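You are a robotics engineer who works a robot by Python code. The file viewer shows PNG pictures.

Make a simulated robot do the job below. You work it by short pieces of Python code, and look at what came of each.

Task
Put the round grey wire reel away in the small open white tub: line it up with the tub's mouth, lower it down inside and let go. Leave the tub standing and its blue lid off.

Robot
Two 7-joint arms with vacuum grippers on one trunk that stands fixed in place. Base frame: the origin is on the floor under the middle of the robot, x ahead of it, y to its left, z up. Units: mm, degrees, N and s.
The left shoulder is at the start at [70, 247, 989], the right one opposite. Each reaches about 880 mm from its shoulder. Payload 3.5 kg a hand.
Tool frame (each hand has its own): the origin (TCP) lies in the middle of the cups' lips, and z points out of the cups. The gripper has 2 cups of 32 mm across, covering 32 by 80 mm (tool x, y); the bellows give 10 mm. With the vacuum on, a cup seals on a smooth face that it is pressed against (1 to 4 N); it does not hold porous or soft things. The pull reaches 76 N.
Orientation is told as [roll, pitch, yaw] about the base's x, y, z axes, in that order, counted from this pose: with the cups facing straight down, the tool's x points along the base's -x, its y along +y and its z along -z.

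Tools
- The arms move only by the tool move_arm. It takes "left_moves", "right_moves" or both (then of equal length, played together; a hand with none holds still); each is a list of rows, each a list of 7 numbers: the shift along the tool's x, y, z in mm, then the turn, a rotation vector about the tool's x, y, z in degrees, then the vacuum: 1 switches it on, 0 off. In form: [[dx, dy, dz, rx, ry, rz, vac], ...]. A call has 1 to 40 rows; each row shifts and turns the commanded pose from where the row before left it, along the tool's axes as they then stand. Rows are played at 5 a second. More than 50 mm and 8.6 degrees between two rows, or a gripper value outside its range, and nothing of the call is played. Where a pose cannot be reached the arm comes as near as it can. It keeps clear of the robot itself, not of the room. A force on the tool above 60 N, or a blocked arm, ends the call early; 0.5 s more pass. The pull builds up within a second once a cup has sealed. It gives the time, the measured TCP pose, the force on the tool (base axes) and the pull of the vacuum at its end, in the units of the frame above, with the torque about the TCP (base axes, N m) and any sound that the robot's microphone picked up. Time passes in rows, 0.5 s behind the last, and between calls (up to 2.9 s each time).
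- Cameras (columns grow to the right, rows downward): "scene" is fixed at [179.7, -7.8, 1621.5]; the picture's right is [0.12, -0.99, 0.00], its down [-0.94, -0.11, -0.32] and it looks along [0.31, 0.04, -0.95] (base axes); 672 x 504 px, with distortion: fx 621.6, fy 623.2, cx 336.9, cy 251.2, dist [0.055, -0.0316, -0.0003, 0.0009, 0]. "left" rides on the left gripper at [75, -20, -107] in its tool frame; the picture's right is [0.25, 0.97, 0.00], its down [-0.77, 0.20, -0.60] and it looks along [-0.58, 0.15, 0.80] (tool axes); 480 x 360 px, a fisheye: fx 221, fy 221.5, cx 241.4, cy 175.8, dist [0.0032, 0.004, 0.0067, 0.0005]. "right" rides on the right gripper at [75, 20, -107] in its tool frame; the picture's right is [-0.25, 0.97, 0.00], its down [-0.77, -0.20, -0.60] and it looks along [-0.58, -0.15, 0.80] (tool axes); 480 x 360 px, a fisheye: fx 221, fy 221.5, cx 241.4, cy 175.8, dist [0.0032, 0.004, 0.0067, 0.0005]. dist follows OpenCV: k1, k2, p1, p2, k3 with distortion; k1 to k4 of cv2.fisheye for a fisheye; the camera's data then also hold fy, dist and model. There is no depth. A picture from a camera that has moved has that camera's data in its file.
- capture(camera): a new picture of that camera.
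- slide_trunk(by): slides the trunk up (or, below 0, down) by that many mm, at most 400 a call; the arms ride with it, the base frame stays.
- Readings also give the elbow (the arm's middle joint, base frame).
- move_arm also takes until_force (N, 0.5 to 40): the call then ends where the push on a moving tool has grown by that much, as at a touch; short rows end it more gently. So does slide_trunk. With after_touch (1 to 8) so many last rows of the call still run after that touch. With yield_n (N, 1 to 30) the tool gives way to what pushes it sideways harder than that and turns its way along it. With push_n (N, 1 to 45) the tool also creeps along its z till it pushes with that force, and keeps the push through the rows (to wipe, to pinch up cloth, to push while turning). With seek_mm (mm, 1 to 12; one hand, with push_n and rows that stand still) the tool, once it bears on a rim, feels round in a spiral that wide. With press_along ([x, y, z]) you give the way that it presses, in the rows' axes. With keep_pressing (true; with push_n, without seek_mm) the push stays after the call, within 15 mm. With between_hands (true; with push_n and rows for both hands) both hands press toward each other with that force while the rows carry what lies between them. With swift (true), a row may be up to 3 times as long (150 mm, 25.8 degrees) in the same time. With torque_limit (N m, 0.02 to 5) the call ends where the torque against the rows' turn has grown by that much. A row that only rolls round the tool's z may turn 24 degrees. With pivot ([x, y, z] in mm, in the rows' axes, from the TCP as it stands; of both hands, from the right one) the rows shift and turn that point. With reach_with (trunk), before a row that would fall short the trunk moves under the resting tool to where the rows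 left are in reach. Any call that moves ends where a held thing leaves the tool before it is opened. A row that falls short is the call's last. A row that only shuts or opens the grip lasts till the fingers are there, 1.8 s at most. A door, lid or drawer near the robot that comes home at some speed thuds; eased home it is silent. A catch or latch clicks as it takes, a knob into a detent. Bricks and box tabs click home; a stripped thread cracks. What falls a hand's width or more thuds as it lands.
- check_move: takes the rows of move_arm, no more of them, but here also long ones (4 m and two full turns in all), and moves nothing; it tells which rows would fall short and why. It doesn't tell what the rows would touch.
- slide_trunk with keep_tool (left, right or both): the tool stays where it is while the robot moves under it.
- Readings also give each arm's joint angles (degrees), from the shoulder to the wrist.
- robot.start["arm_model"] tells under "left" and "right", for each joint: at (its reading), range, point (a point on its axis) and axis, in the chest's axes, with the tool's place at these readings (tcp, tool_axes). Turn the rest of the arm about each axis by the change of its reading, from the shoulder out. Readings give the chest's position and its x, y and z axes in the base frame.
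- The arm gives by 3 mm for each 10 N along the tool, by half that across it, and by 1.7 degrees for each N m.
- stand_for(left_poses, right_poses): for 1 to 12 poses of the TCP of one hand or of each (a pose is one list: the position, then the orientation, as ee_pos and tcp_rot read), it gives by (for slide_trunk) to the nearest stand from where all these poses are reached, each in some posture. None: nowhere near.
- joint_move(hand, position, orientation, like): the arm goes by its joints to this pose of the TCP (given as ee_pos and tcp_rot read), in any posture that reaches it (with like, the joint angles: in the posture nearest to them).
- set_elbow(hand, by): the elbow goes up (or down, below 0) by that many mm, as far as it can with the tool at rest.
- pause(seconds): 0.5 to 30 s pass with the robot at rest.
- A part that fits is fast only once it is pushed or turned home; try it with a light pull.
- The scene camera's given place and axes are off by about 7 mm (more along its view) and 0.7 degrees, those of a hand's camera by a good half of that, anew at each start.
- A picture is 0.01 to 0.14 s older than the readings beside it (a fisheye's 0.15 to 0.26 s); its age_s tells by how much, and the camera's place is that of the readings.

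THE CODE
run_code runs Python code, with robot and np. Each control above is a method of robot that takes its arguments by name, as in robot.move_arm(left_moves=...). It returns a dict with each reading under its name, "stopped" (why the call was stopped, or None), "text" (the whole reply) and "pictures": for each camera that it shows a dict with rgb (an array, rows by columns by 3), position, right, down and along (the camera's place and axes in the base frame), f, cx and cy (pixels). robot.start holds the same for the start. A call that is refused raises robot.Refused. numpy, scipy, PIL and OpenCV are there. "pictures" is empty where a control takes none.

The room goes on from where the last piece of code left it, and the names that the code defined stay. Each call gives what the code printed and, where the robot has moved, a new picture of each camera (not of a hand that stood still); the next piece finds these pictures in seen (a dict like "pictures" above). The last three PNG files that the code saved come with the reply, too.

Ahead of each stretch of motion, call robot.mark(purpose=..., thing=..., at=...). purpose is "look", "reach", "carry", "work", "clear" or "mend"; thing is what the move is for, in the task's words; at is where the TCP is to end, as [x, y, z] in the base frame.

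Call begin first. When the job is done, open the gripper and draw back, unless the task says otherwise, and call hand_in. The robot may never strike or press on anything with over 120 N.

Request:
begin()

```text
The code runs in /workdir/runs/start0.
time_s: 0.0
left_ee_pos: [545.2, 326.0, 987.5]
left_tcp_rot: [0.0, 0.1, 0.0]
left_ft_force: [-0.5, 0.3, -0.7]
left_ft_torque: [-0.03, 0.0, 0.0]
left_pull: 0.1
left_joint angles: [156.7, 3.7, -8.7, 93.9, -0.1, -62.5, -9.4]
left_elbow: [240.3, 272.9, 1305.3]
right_ee_pos: [604.6, -193.2, 899.8]
right_tcp_rot: [-0.1, 0.0, 0.1]
right_ft_force: [-0.1, 0.1, -1.5]
right_ft_torque: [0.01, 0.01, 0.0]
right_pull: 0.1
right_joint angles: [142.1, -2.1, 7.1, 86.3, 4.8, -55.7, 2.9]
right_elbow: [316.9, -228.4, 1252.7]
trunk travel left (down, up): [-485.0, 355.0]
chest position: [-1.0, -0.2, 988.7]
chest axes: [[1.0, -0.0002, -0.0002], [0.0002, 1.0, 0.0], [0.0002, 0.0, 1.0]]
at 0 s; pictures: scene, right, left
```

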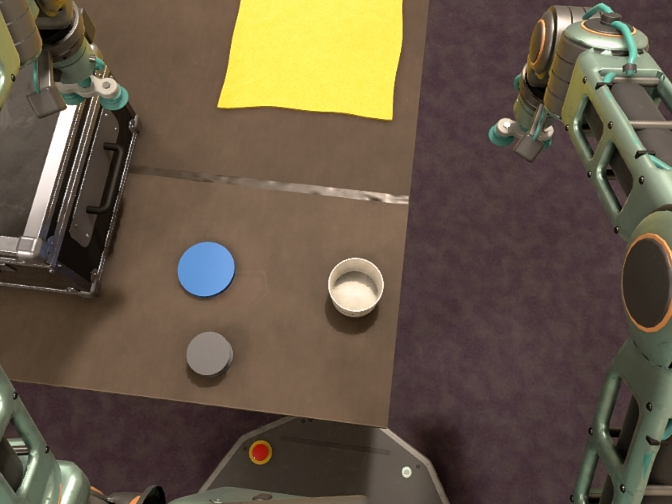

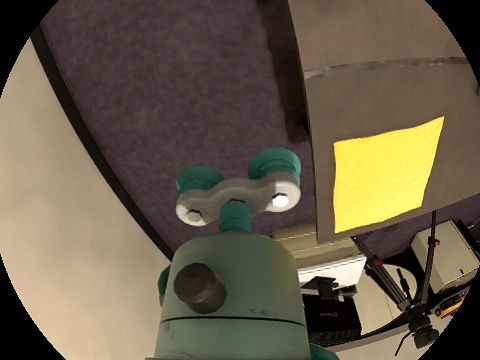

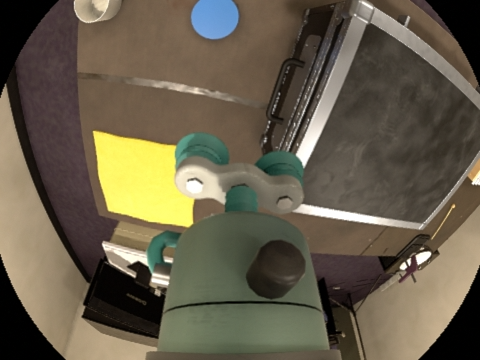

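```python
from PIL import Image
import cv2
S=robot.start
print(S.keys())
for k,p in S['pictures'].items():
    print(k,{a:(b if a!='rgb' else b.shape) for a,b in p.items()})
print(S['arm_model'])
im=Image.fromarray(S['pictures']['scene']['rgb'])
im.crop((160,220,420,400)).resize((1300,900),Image.BICUBIC).save('a.png')
Image.fromarray(S['pictures']['left']['rgb']).resize((1440,1080),Image.BICUBIC).save('b.png')
```

```text
dict_keys(['stopped', 'text', 'time_s', 'left_ee_pos', 'left_tcp_rot', 'left_ft_force', 'left_ft_torque', 'left_pull', 'left_joint angles', 'left_elbow', 'right_ee_pos', 'right_tcp_rot', 'right_ft_force', 'right_ft_torque', 'right_pull', 'right_joint angles', 'right_elbow', 'trunk travel left (down, up)', 'chest position', 'chest axes', 'pictures', 'arm_model'])
scene {'position': array([ 179.7,   -7.8, 1621.5]), 'right': array([ 0.1184, -0.993 ,  0.    ]), 'down': array([-0.9418, -0.1123, -0.3167]), 'along': array([ 0.3145,  0.0375, -0.9485]), 'f': 621.6, 'cx': 336.9, 'cy': 251.2, 'fy': 623.2, 'dist': array([ 0.055 , -0.0316, -0.0003,  0.0009,  0.    ]), 'model': 'radial', 'age_s': 0.096, 'rgb': (504, 672, 3)}
right {'position': array([ 528.9, -175. , 1007.6]), 'right': array([ 2.535e-01,  9.673e-01, -4.000e-04]), 'down': array([ 0.7712, -0.2018,  0.6038]), 'along': array([ 0.584 , -0.1534, -0.7971]), 'f': 221.0, 'cx': 241.4, 'cy': 175.8, 'fy': 221.5, 'dist': array([0.0032, 0.004 , 0.0067, 0.0005]), 'model': 'fisheye', 'age_s': 0.204, 'rgb': (360, 480, 3)}
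left {'position': array([ 470.2,  305.9, 1093.8]), 'right': array([-2.539e-01,  9.672e-01,  9.000e-04]), 'down': array([0.77  , 0.2015, 0.6054]), 'along': array([ 0.5853,  0.1543, -0.796 ]), 'f': 221.0, 'cx': 241.4, 'cy': 175.8, 'fy': 221.5, 'dist': array([0.0032, 0.004 , 0.0067, 0.0005]), 'model': 'fisheye', 'age_s': 0.226, 'rgb': (360, 480, 3)}
{'left': {'at': [156.72, 3.71, -8.72, 93.92, -0.15, -62.52, -9.36], 'range': [[-66.0, 170.0], [-23.0, 147.0], [-147.0, 147.0], [2.0, 144.0], [-84.0, 84.0], [-115.0, 115.0], [-172.0, 172.0]], 'point': [[69.8, 174.2, 0.1], [69.8, 246.7, 0.1], [112.1, 253.6, 98.3], [238.8, 274.5, 315.2], [477.0, 314.3, 224.6], [545.0, 325.5, 188.8], [545.0, 325.5, 133.8]], 'axis': [[0.0, -1.0, 0.0], [-0.9186, 0.0, 0.3951], [-0.3943, -0.0647, -0.9167], [-0.1646, 0.9864, 0.0011], [0.4551, 0.0749, 0.8873], [0.1623, -0.9867, 0.0], [-0.0002, 0.0, 1.0]], 'slides': [False, False, False, False, False, False, False], 'tcp': [545.1, 325.5, -1.2], 'tool_axes': [[-1.0, 0.0002, -0.0002], [0.0002, 1.0, 0.0], [0.0002, 0.0, -1.0]]}, 'right': {'at': [142.12, -2.1, 7.06, 86.33, 4.76, -55.72, 2.93], 'range': [[-66.0, 170.0], [-23.0, 147.0], [-147.0, 147.0], [2.0, 144.0], [-84.0, 84.0], [-115.0, 115.0], [-172.0, 172.0]], 'point': [[69.8, -174.2, 0.1], [69.8, -246.7, 0.1], [135.6, -242.8, 84.6], [313.3, -229.8, 262.8], [540.3, -197.0, 144.9], [604.4, -193.7, 101.1], [604.4, -193.7, 46.1]], 'axis': [[0.0, -1.0, 0.0], [0.7894, 0.0, -0.6139], [0.6135, 0.0366, 0.7889], [-0.1194, 0.9917, 0.0468], [-0.5623, -0.0287, -0.8264], [0.051, -0.9987, -0.0001], [0.0002, 0.0001, -1.0]], 'slides': [False, False, False, False, False, False, False], 'tcp': [604.4, -193.7, -88.9], 'tool_axes': [[-1.0, 0.0, -0.0002], [0.0, 1.0, 0.0001], [0.0002, 0.0001, -1.0]]}}
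at 0 s; pictures: a.png, b.png
```

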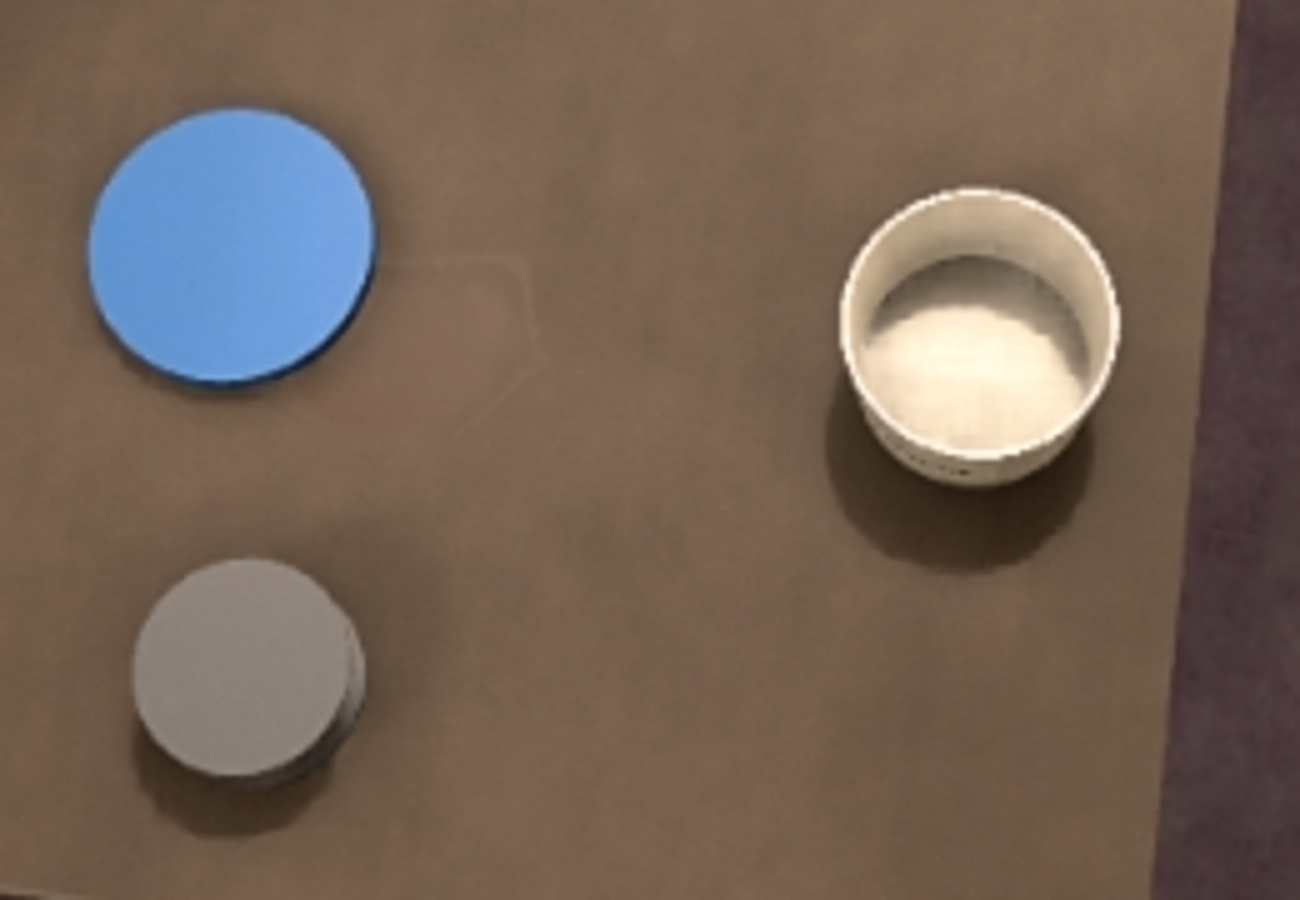

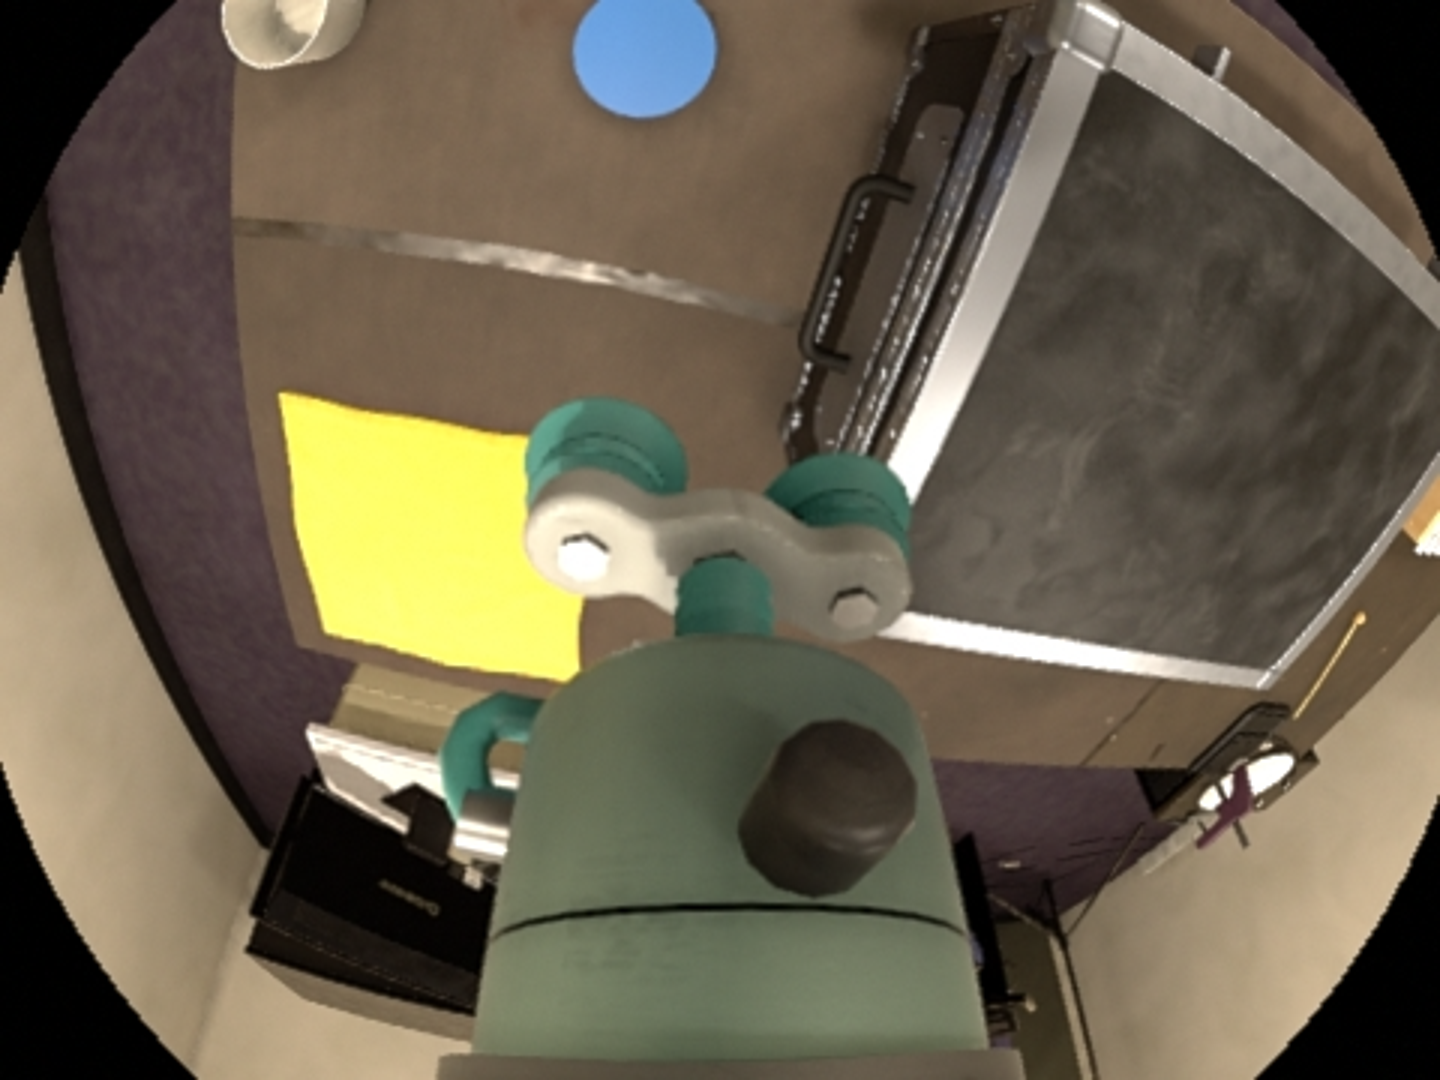

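```python
from scipy.optimize import least_squares
from scipy.spatial.transform import Rotation as Rot
def Kof(p): return np.array([[p['f'],0,p['cx']],[0,p['fy'],p['cy']],[0,0,1.]])
def Rof(p): return np.array([p['right'],p['down'],p['along']]).T
def rays(p,uv):
    uv=np.array(uv,float).reshape(-1,1,2)
    if p['model']=='fisheye':
        x=(uv[:,0,0]-p['cx'])/p['f'];y=(uv[:,0,1]-p['cy'])/p['fy']
        td=np.hypot(x,y);t=td.copy();k=p['dist']
        for i in range(20): t=td/(1+k[0]*t**2+k[1]*t**4+k[2]*t**6+k[3]*t**8)
        d=np.stack([np.sin(t)*x/td,np.sin(t)*y/td,np.cos(t)],1)
    else:
        n=cv2.undistortPoints(uv,Kof(p),np.array(p['dist']))[:,0]
        d=np.c_[n,np.ones(len(n))]
    d=d@Rof(p).T
    return d/np.linalg.norm(d,axis=1)[:,None]
def proj(p,P):
    P=np.array(P,float).reshape(-1,3)
    c=(P-p['position'])@Rof(p)
    if p['model']=='fisheye':
        r=np.hypot(c[:,0],c[:,1]);t=np.arctan2(r,c[:,2]);k=p['dist']
        td=t*(1+k[0]*t**2+k[1]*t**4+k[2]*t**6+k[3]*t**8)
        return np.c_[p['cx']+p['f']*td*c[:,0]/r,p['cy']+p['fy']*td*c[:,1]/r]
    return cv2.projectPoints(c,np.zeros(3),np.zeros(3),Kof(p),np.array(p['dist']))[0][:,0]
def onz(p,uv,z):
    d=rays(p,uv);return p['position']+d*((z-p['position'][2])/d[:,2])[:,None]
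def tri(obs):
    A=np.zeros((3,3));b=np.zeros(3);L=[]
    for p,uv in obs:
        d=rays(p,uv)[0];M=np.eye(3)-np.outer(d,d);A+=M;b+=M@p['position'];L.append((M,p['position']))
    X=np.linalg.solve(A,b);return X.round(1),[round(float(np.linalg.norm(M@(X-o))),1) for M,o in L]
sc,lf,rt=[S['pictures'][k] for k in ('scene','left','right')]
print('lid',tri([(sc,(206,268.5)),(lf,(214.5,16.5))]))
print('cloth near right',tri([(sc,(392,119.5)),(lf,(93,130.5)),(rt,(334,141.5))]))
print('cloth near right l r',tri([(lf,(93,130.5)),(rt,(334,141.5))]))
print('cloth near left',tri([(sc,(218,107)),(rt,(444,116.5))]))
print('cloth far right',tri([(lf,(108,210.5)),(rt,(335.5,233))]))
```

```text
lid (array([453. , 246.3, 624.5]), [1.5, 1.5])
cloth near right (array([777.7, -37.6, 613.3]), [0.7, 1.7, 1.4])
cloth near right l r (array([777.5, -37.2, 613.3]), [1.5, 1.5])
cloth near left (array([763.6, 281.9, 617.4]), [0.3, 0.3])
cloth far right (array([1095. ,  -27.4,  618.9]), [1.8, 1.8])
at 0 s; pictures: none, as the robot has not moved
```

```python
def avg(cam,n=8):
    L=[robot.capture(camera=cam)['pictures'][cam] for i in range(n)]
    p=dict(L[-1]);p['rgb']=np.mean([q['rgb'].astype(float) for q in L],0);return p
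sc0=avg('scene');lf0=avg('left');rt0=avg('right',4)
def crop(p,box,s,name,pts=None):
    im=Image.fromarray(np.clip(p['rgb'],0,255).astype(np.uint8)).crop(box).resize(((box[2]-box[0])*s,(box[3]-box[1])*s),Image.BICUBIC)
    a=np.array(im)
    if pts is not None:
        for i,P in enumerate(pts):
            for u,v in P: cv2.circle(a,(int((u+.5-box[0])*s),int((v+.5-box[1])*s)),1,[(255,0,0),(0,255,0),(0,0,255),(255,255,0),(255,0,255)][i%5],-1)
    Image.fromarray(a).save(name)
crop(sc0,(175,320,245,390),14,'a.png');crop(sc0,(318,250,394,326),14,'b.png');crop(lf0,(65,0,130,35),16,'c.png')
for z in (630,650,670):
    print(z,onz(sc0,[(186.2,353),(229.3,353),(208,331.2),(208,374.8)],z).round(1).tolist(),onz(sc0,[(327.6,284),(383.5,284),(355,257),(355,312)],z).round(1).tolist())
```

```text
630 [[311.2, 249.1, 630.0], [319.1, 181.3, 630.0], [349.5, 221.3, 630.0], [281.6, 208.4, 630.0]] [[450.0, 39.9, 630.0], [461.0, -51.8, 630.0], [501.9, 0.1, 630.0], [408.6, -10.2, 630.0]]
650 [[308.5, 243.9, 650.0], [316.3, 177.4, 650.0], [346.1, 216.7, 650.0], [279.6, 204.1, 650.0]] [[444.6, 39.0, 650.0], [455.3, -50.9, 650.0], [495.4, -0.1, 650.0], [404.0, -10.1, 650.0]]
670 [[305.9, 238.7, 670.0], [313.5, 173.6, 670.0], [342.7, 212.1, 670.0], [277.5, 199.7, 670.0]] [[439.1, 38.0, 670.0], [449.7, -50.0, 670.0], [488.9, -0.3, 670.0], [399.4, -10.1, 670.0]]
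at 0 s; pictures: a.png, b.png, c.png
```

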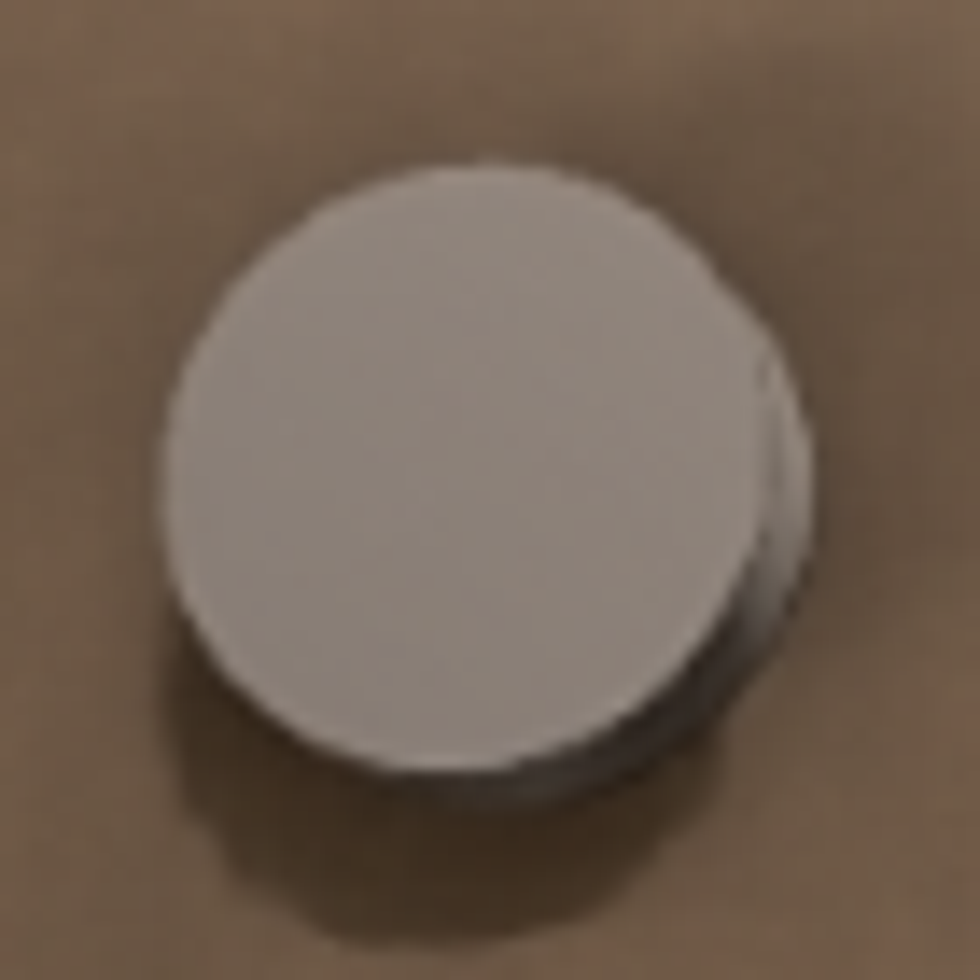

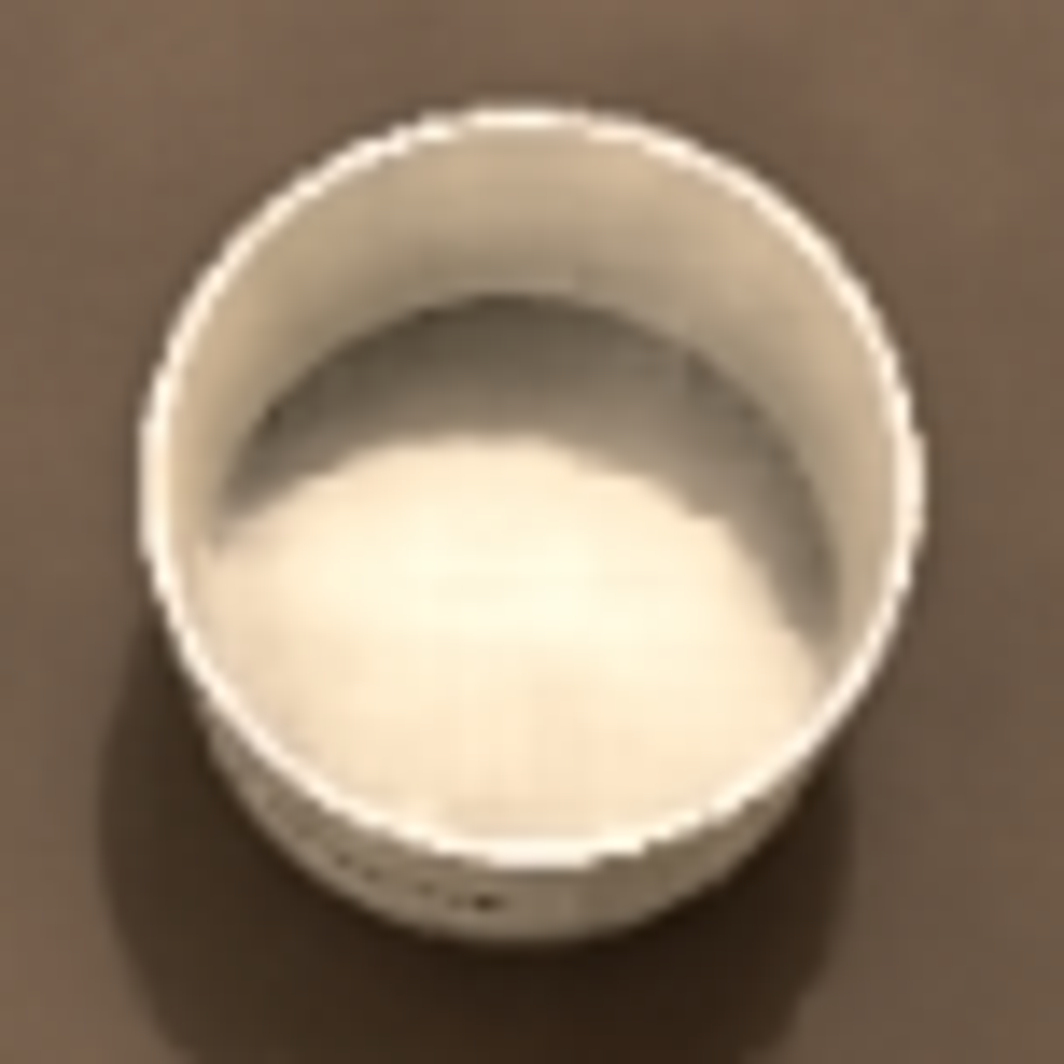

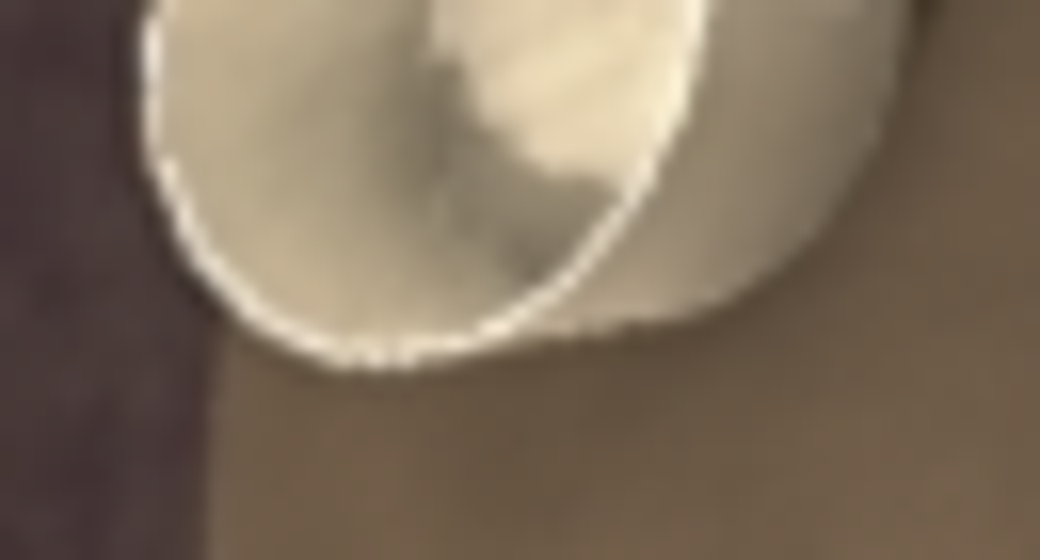

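```python
from scipy.ndimage import map_coordinates
def circ(c,r,n=90,a0=0,a1=360):
    a=np.radians(np.linspace(a0,a1,n,endpoint=False));return np.c_[c[0]+r*np.cos(a),c[1]+r*np.sin(a),np.full(n,c[2])]
def edgepts(p,c,r,mode,w=2.5,n=90,a0=0,a1=360,chan=None):
    g=p['rgb'].astype(float)@(np.array(chan) if chan is not None else np.ones(3)/3)
    u=proj(p,circ(c,r,n,a0,a1));u2=proj(p,circ(c,r,n,a0+.5,a1+.5));uo=proj(p,circ(c,r+1,n,a0,a1))
    out=[]
    for a,b,o in zip(u,u2,uo):
        t=(b-a)/np.linalg.norm(b-a);nn=np.array([t[1],-t[0]]);nn*=np.sign(nn@(o-a))
        s=np.arange(-w,w+.01,.1);P=a+s[:,None]*nn
        if P.min()<1 or P[:,0].max()>g.shape[1]-2 or P[:,1].max()>g.shape[0]-2: continue
        v=map_coordinates(g,[P[:,1],P[:,0]],order=3)
        q={'ridge':v,'fall':-np.gradient(v),'rise':np.gradient(v),'abs':abs(np.gradient(v))}[mode]
        i=q.argmax()
        if 1<i<len(s)-2: out.append(P[i])
    return np.array(out)
def fitc(obs,x0,fixz=None,fixr=None):
    def f(x):
        z=x[2] if fixz is None else fixz; r=x[3] if fixr is None else fixr
        return np.concatenate([np.linalg.norm(onz(p,uv,z)[:,:2]-x[:2],axis=1)-r for p,uv in obs])
    R=least_squares(f,x0,loss='soft_l1',f_scale=.4);x=R.x
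    if fixz is not None:x[2]=fixz
    if fixr is not None:x[3]=fixr
    return x.round(2),round(float(np.median(abs(R.fun))),2)
def uncrop(pts,box,s): return np.array(pts,float)/s+np.array(box[:2])-.5
rim_s=edgepts(sc0,(444,-5.5,670),43,'ridge')
rim_l=uncrop([(150,60),(160,160),(205,265),(290,340),(390,358),(490,330),(570,280),(640,190),(690,70)],(65,0),16)
x,e=fitc([(sc0,rim_s),(lf0,rim_l)],[444,-5,670,43]);print('rim',x,e)
rim_l=edgepts(lf0,x[:3],x[3],'ridge',w=2)
x,e=fitc([(sc0,rim_s),(lf0,rim_l)],x);print('rim',x,e);rim=x
bot_s=uncrop([(215,760),(270,845),(350,905),(430,932),(520,942),(620,930),(720,880),(790,800)],(318,250),14)
bot_l=uncrop([(700,310),(780,265),(840,200),(885,120),(908,30)],(65,0),16)
print('bottom',fitc([(sc0,bot_s),(lf0,bot_l)],[444,-5,615,40]))
for z in (610,615,620):print('bottom',fitc([(sc0,bot_s),(lf0,bot_l)],[444,-5,615,40],fixz=z))
fl_s=uncrop([(215,510),(260,420),(340,345),(420,308),(510,293),(610,305),(700,350),(780,430),(825,520),(840,610)],(318,250),14)
for z in (610,615,620):print('floor',fitc([(sc0,fl_s)],[444,-5,615,40],fixz=z))
reel_s=edgepts(sc0,(313,211,645),33.5,'fall',w=2,chan=[0,0,1])
for z in (635,640,645,650):print('reel',fitc([(sc0,reel_s)],[313,211,z,33],fixz=z))
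rb_s=uncrop([(790,380),(813,460),(812,530),(790,620),(700,745),(600,797),(500,812),(430,800)],(175,320),14)
for z in (610,615,620):print('reelbot',fitc([(sc0,rb_s)],[313,211,z,33],fixz=z,fixr=33.6))
lid_s=edgepts(sc0,(453,246,624),46,'fall',w=3,chan=[-1,0,1]);lid_l=edgepts(lf0,(453,246,624),46,'fall',w=3,chan=[-1,0,1])
print('lid',fitc([(sc0,lid_s),(lf0,lid_l)],[453,246,624,46]))
```

```text
rim [444.33  -5.73 671.12  42.59] 0.12
rim [443.98  -5.65 671.44  42.38] 0.32
bottom (array([443.02,  -5.29, 611.64,  39.2 ]), 0.12)
bottom (array([442.93,  -5.51, 610.  ,  38.81]), 0.28)
bottom (array([443.27,  -4.89, 615.  ,  40.  ]), 0.36)
bottom (array([443.74,  -4.32, 620.  ,  41.35]), 0.52)
floor (array([446.55,  -5.88, 610.  ,  38.21]), 0.07)
floor (array([445.23,  -5.89, 615.  ,  38.02]), 0.07)
floor (array([443.92,  -5.9 , 620.  ,  37.83]), 0.07)
reel (array([315.02, 214.07, 635.  ,  34.18]), 0.13)
reel (array([314.33, 212.94, 640.  ,  34.01]), 0.13)
reel (array([313.65, 211.82, 645.  ,  33.83]), 0.13)
reel (array([312.96, 210.69, 650.  ,  33.66]), 0.13)
reelbot (array([313.28, 211.96, 610.  ,  33.6 ]), 0.08)
reelbot (array([312.73, 211.06, 615.  ,  33.6 ]), 0.09)
reelbot (array([312.18, 210.17, 620.  ,  33.6 ]), 0.11)
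lid (array([453.53, 246.03, 624.48,  47.36]), 0.75)
at 0 s; pictures: none, as the robot has not moved
```

```python
R0=np.diag([-1.,1,-1])
def Rt(rpy): return Rot.from_euler('xyz',rpy,degrees=True).as_matrix()@R0
def rows_from(p0,r0,poses,vac):
    rows=[];p=np.array(p0,float);R=Rt(r0)
    for i,(q,r) in enumerate(poses):
        Rn=Rt(r);q=np.array(q,float)
        v=vac[i] if hasattr(vac,'__len__') else vac
        rows.append([*map(float,R.T@(q-p)),*map(float,Rot.from_matrix(R.T@Rn).as_rotvec(degrees=True)),v]);p=q;R=Rn
    return rows
def ease(n):
    t=np.arange(1,n+1)/n;return (1-np.cos(np.pi*t))/2
def bez(P,n):
    P=np.array(P,float);t=np.linspace(0,1,400)[:,None];Q=[np.tile(p,(400,1)) for p in P]
    while len(Q)>1: Q=[(1-t)*a+t*b for a,b in zip(Q[:-1],Q[1:])]
    Q=Q[0];s=np.r_[0,np.cumsum(np.linalg.norm(np.diff(Q,axis=0),axis=1))];s/=s[-1]
    return np.array([np.interp(ease(n),s,Q[:,k]) for k in range(3)]).T
print('case top corner',tri([(sc0,(36,247)),(lf0,(362,8))]),'bottom',onz(sc0,[(95,294),(139,122)],612))
p0,r0=S['left_ee_pos'],S['left_tcp_rot']
path=bez([p0,(330,208,830),(313,202,700)],14)
rows=rows_from(p0,r0,[(q,(0,0,0)) for q in path],0)
print(np.round(rows,1))
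print(robot.check_move(left_moves=rows)['text'])
print(robot.check_move(left_moves=rows_from(p0,r0,[((313,202,700),(0,0,0)),((313,202,638),(0,0,0)),((313,202,730),(0,0,0)),((444,-10,730),(0,0,0)),((444,-6,650),(-12,0,0))],0))['text'])
crop(lf0,(165,120,315,220),8,'a.png')
crop(rt0,(165,135,315,235),8,'b.png')
crop(sc0,(20,40,140,125),9,'c.png')
```

```text
case top corner (array([396.1, 418.6, 846.1]), [4.5, 4.5]) bottom [[392.45286875 422.72054626 612.        ]
 [717.93244738 420.51805688 612.        ]]
[[  3.7  -2.    2.7   0.   -0.1   0.    0. ]
 [ 10.9  -6.    8.1   0.    0.    0.    0. ]
 [ 17.4  -9.5  13.3   0.    0.    0.    0. ]
 [ 22.8 -12.5  18.1   0.    0.    0.    0. ]
 [ 26.8 -14.6  22.6   0.    0.    0.    0. ]
 [ 29.  -15.8  26.5   0.    0.    0.    0. ]
 [ 29.3 -15.8  29.6   0.    0.    0.    0. ]
 [ 27.5 -14.7  31.8   0.    0.    0.    0. ]
 [ 23.8 -12.6  32.6   0.    0.    0.    0. ]
 [ 18.4  -9.6  31.7   0.    0.    0.    0. ]
 [ 12.4  -6.2  28.5   0.    0.    0.    0. ]
 [  6.8  -3.2  22.6   0.    0.    0.    0. ]
 [  2.9  -1.2  14.5   0.    0.    0.    0. ]
 [  0.7  -0.3   5.    0.    0.    0.    0. ]]
left hand would fall short: row 10, 11 (row 10: joint 4 at its end (1 is at the shoulder); short by 10.0 mm and 0.0 degrees; the last pose is in reach with the trunk moved by 50.0 mm; with reach_with the robot looks for a place from which the rows are in reach)
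left hand would fall short: row 1, 3 (row 1: joint 4 at its end (1 is at the shoulder); short by 25.0 mm and 0.0 degrees; another posture of the arm reaches the last pose; with reach_with the robot looks for a place from which the rows are in reach)
at 0 s; pictures: scene, a.png, b.png, c.png
```

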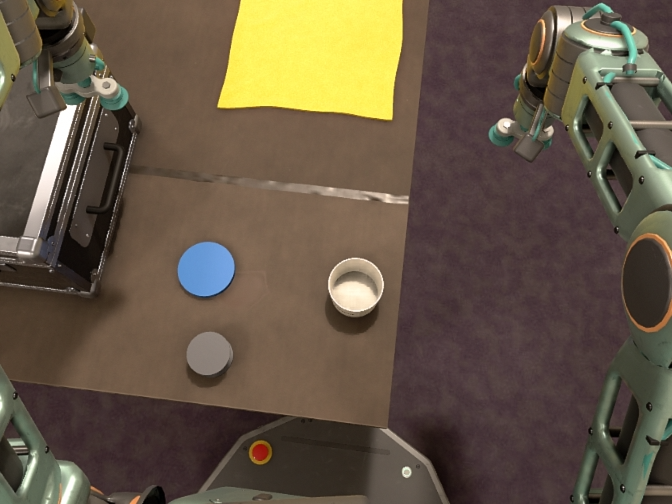

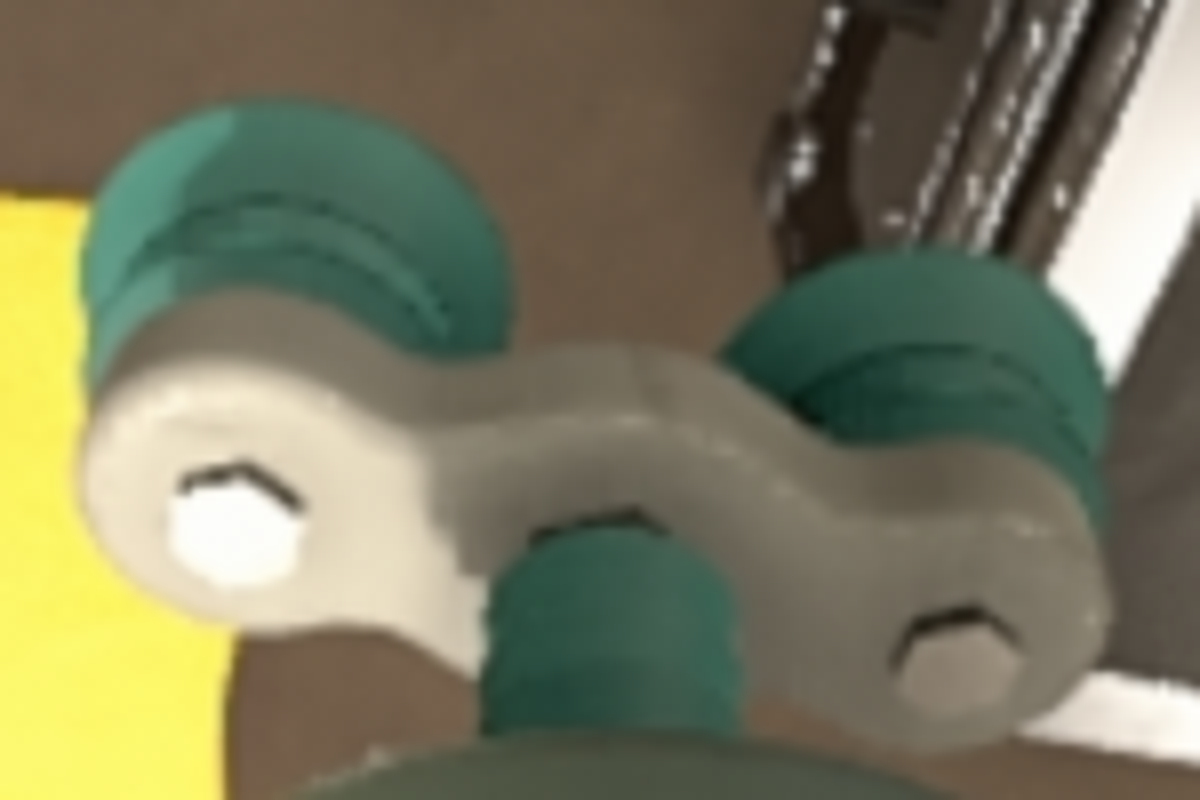

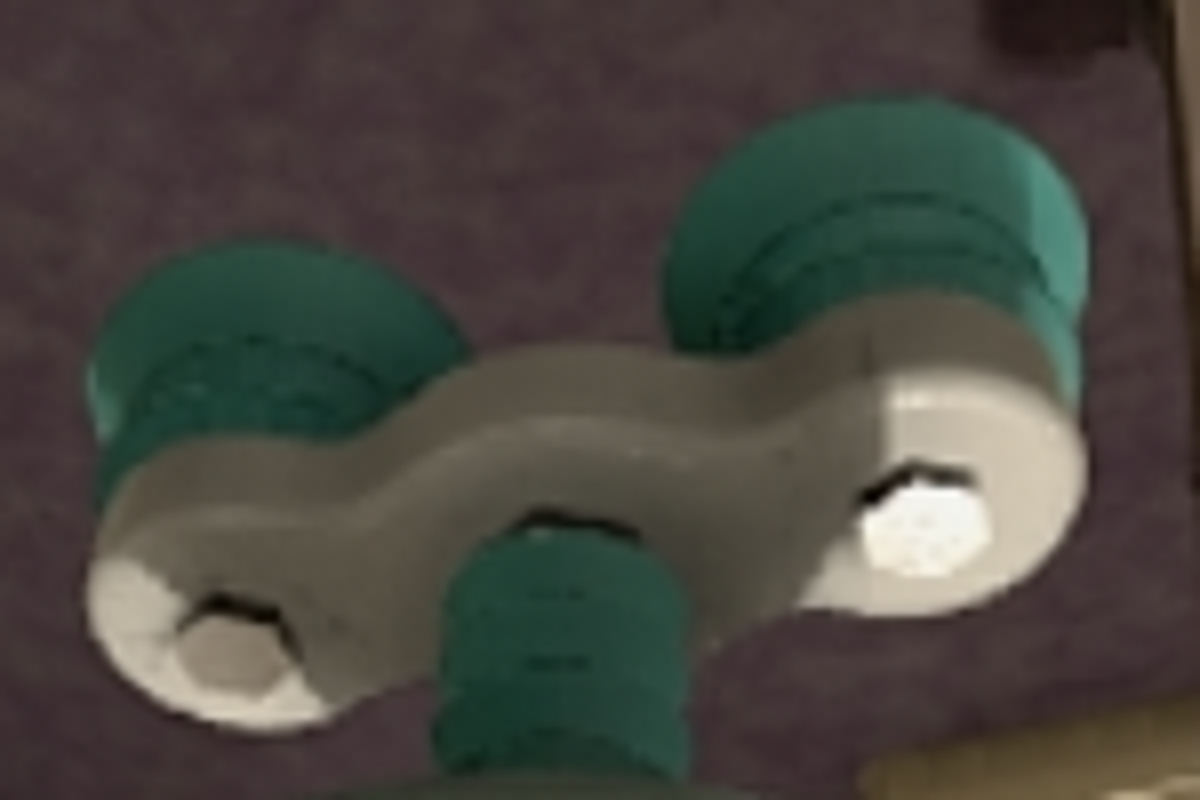

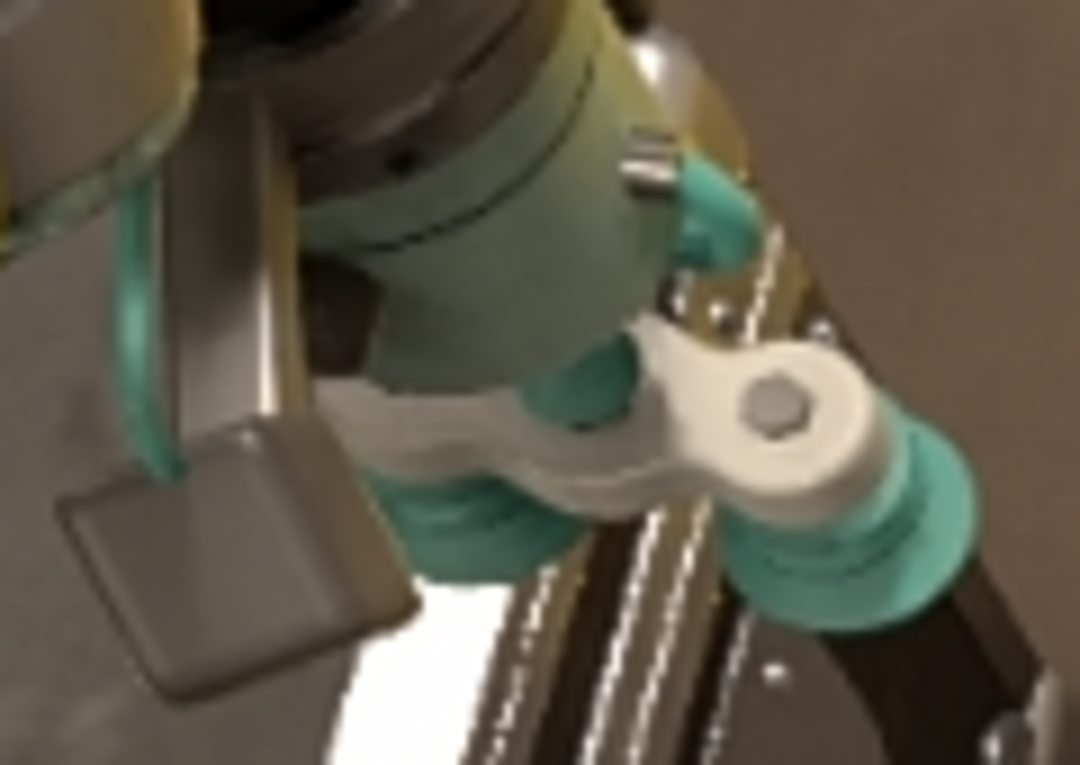

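```python
pr,rr=S['right_ee_pos'],S['right_tcp_rot']
for yaw in (0,30,60):
    poses=[((470,-20,790),(0,0,yaw/2)),((380,130,760),(0,0,yaw)),((313,219,700),(0,0,yaw)),((313,219,638),(0,0,yaw)),((313,219,730),(0,0,yaw)),((444,0,730),(0,0,yaw)),((444,-6,650),(12,0,yaw))]
    print(yaw,robot.check_move(right_moves=rows_from(pr,rr,poses,0))['text'])
    print(robot.stand_for(right_poses=[[*a,*b] for a,b in poses])['text'])
poses=[((313,202,700),(0,0,0)),((313,202,638),(0,0,0)),((313,202,730),(0,0,0)),((444,-10,730),(0,0,0)),((444,-6,650),(-12,0,0))]
print(robot.stand_for(left_poses=[[*a,*b] for a,b in poses])['text'])
```

```text
0 right hand would fall short: row 3, 4, 5 (row 3: joint 2, 5 at its end (1 is at the shoulder); short by 55.0 mm and 0.0 degrees; another posture of the arm reaches the last pose; with reach_with the robot looks for a place from which the rows are in reach)
by: None
30 right hand would fall short: row 3, 4, 5 (row 3: joint 2, 5 at its end (1 is at the shoulder); short by 55.0 mm and 0.0 degrees; another posture of the arm reaches the last pose; with reach_with the robot looks for a place from which the rows are in reach)
by: None
60 right hand would fall short: row 3, 4, 5 (row 3: the arm would meet the robot's body; short by 84.0 mm and 0.0 degrees; another posture of the arm reaches the last pose; with reach_with the robot looks for a place from which the rows are in reach)
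by: None
by: 100.0
at 0 s; pictures: scene
```

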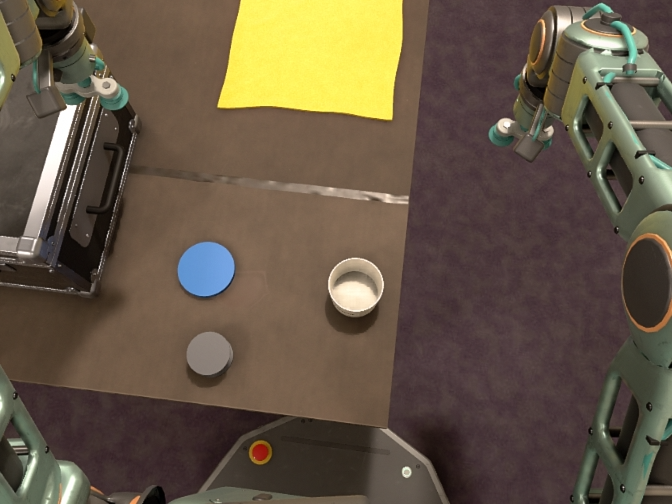

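```python
robot.mark(purpose='reach',thing='round grey wire reel',at=[313,201,695])
r=robot.slide_trunk(by=100,keep_tool='left');print(r['text'])
p0,r0=r['left_ee_pos'],r['left_tcp_rot']
path=bez([p0,(345,210,765),(313,201,695)],14)
rows=rows_from(p0,r0,[(q,(0,0,0)) for q in path],0)
c=robot.check_move(left_moves=rows);print(c['text'])
if 'fall short' not in c['text'] or 'no row' in c['text'].lower():
    r=robot.move_arm(left_moves=rows);print(r['text'])
```

```text
time_s: 2.1
left_ee_pos: [545.4, 325.6, 986.6]
left_tcp_rot: [0.0, 0.1, 0.0]
left_ft_force: [0.4, 0.4, -0.4]
left_ft_torque: [0.03, -0.02, -0.02]
left_pull: 0.1
left_joint angles: [148.8, 4.8, -8.2, 100.5, -0.2, -48.0, -9.4]
left_elbow: [281.7, 281.9, 1375.3]
right_ee_pos: [606.1, -193.7, 998.9]
right_tcp_rot: [-0.1, 0.0, 0.1]
right_ft_force: [-1.1, 0.1, -0.4]
right_ft_torque: [0.0, -0.02, 0.04]
right_pull: 0.0
right_joint angles: [142.0, -2.1, 7.1, 86.3, 4.8, -55.7, 2.9]
right_elbow: [313.7, -230.0, 1349.9]
trunk travel left (down, up): [-585.0, 255.0]
chest position: [0.8, 0.4, 1088.2]
chest axes: [[1.0, 0.0, -0.0002], [0.0, 1.0, 0.0], [0.0002, 0.0, 1.0]]
every row is in reach
time_s: 5.1
left_ee_pos: [312.7, 200.0, 694.9]
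left_tcp_rot: [0.0, 0.1, 0.0]
left_ft_force: [0.6, -0.2, 0.2]
left_ft_torque: [0.01, -0.01, 0.0]
left_pull: 0.1
left_joint angles: [114.5, -7.8, 6.1, 135.5, 2.6, 21.1, 10.5]
left_elbow: [400.5, 193.8, 1206.5]
right_ee_pos: [606.1, -193.8, 999.4]
right_tcp_rot: [-0.1, 0.0, 0.1]
right_ft_force: [0.2, 0.1, 0.2]
right_ft_torque: [0.0, 0.02, -0.02]
right_pull: 0.0
right_joint angles: [142.1, -2.1, 7.1, 86.3, 4.8, -55.8, 2.9]
right_elbow: [313.7, -230.0, 1349.9]
left joints allow a turn about the tool's z of: [180.0, -160.0]
trunk travel left (down, up): [-585.0, 255.0]
chest position: [0.8, 0.4, 1088.1]
chest axes: [[1.0, 0.0, -0.0002], [0.0, 1.0, 0.0], [0.0002, 0.0, 1.0]]
at 5 s; pictures: scene, right, left
```

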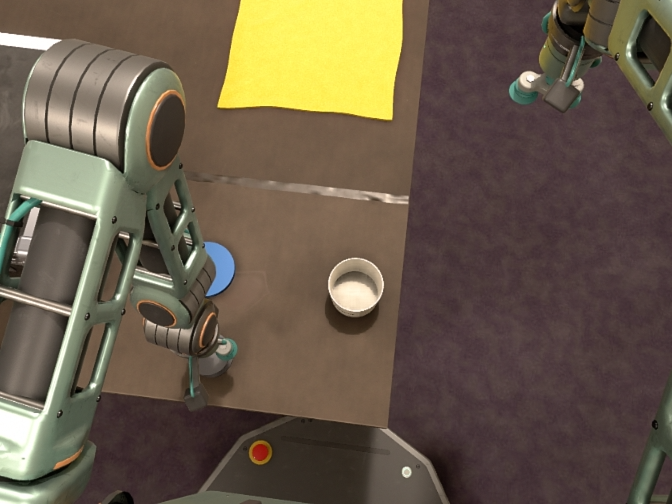

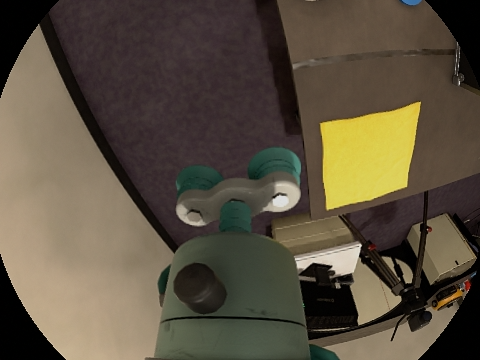

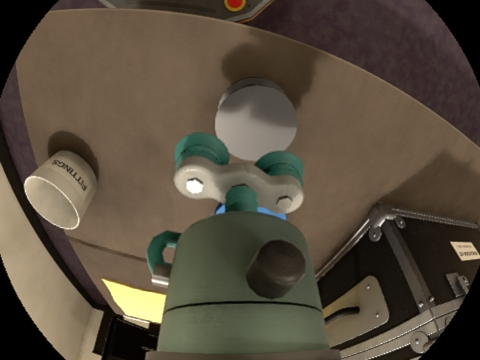

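```python
r1=r
lf1=avg('left',10);sc1=avg('scene',6)
print({a:b for a,b in lf1.items() if a!='rgb'})
crop(lf1,(205,68,310,173),10,'a.png',[proj(lf1,circ((313.4,211.4,647),33.8)),proj(lf1,circ((313.4,211.4,612),33.8))])
crop(lf1,(15,140,110,235),11,'b.png',[proj(lf1,circ(rim[:3],rim[3])),proj(lf1,circ((444,-5.6,612),39.3))])
T=np.array(r1['left_ee_pos'])
crop(lf1,(165,120,315,220),8,'c.png',[proj(lf1,circ(T+[0,24,0],16)),proj(lf1,circ(T+[0,-24,0],16))])
```

```text
{'position': array([238.5, 179.9, 802.7]), 'right': array([-2.528e-01,  9.675e-01,  4.000e-04]), 'down': array([0.7713, 0.2012, 0.6039]), 'along': array([ 0.5842,  0.1529, -0.797 ]), 'f': 221.0, 'cx': 241.4, 'cy': 175.8, 'fy': 221.5, 'dist': array([0.0032, 0.004 , 0.0067, 0.0005]), 'model': 'fisheye', 'age_s': 0.238}
at 5 s; pictures: a.png, b.png, c.png
```

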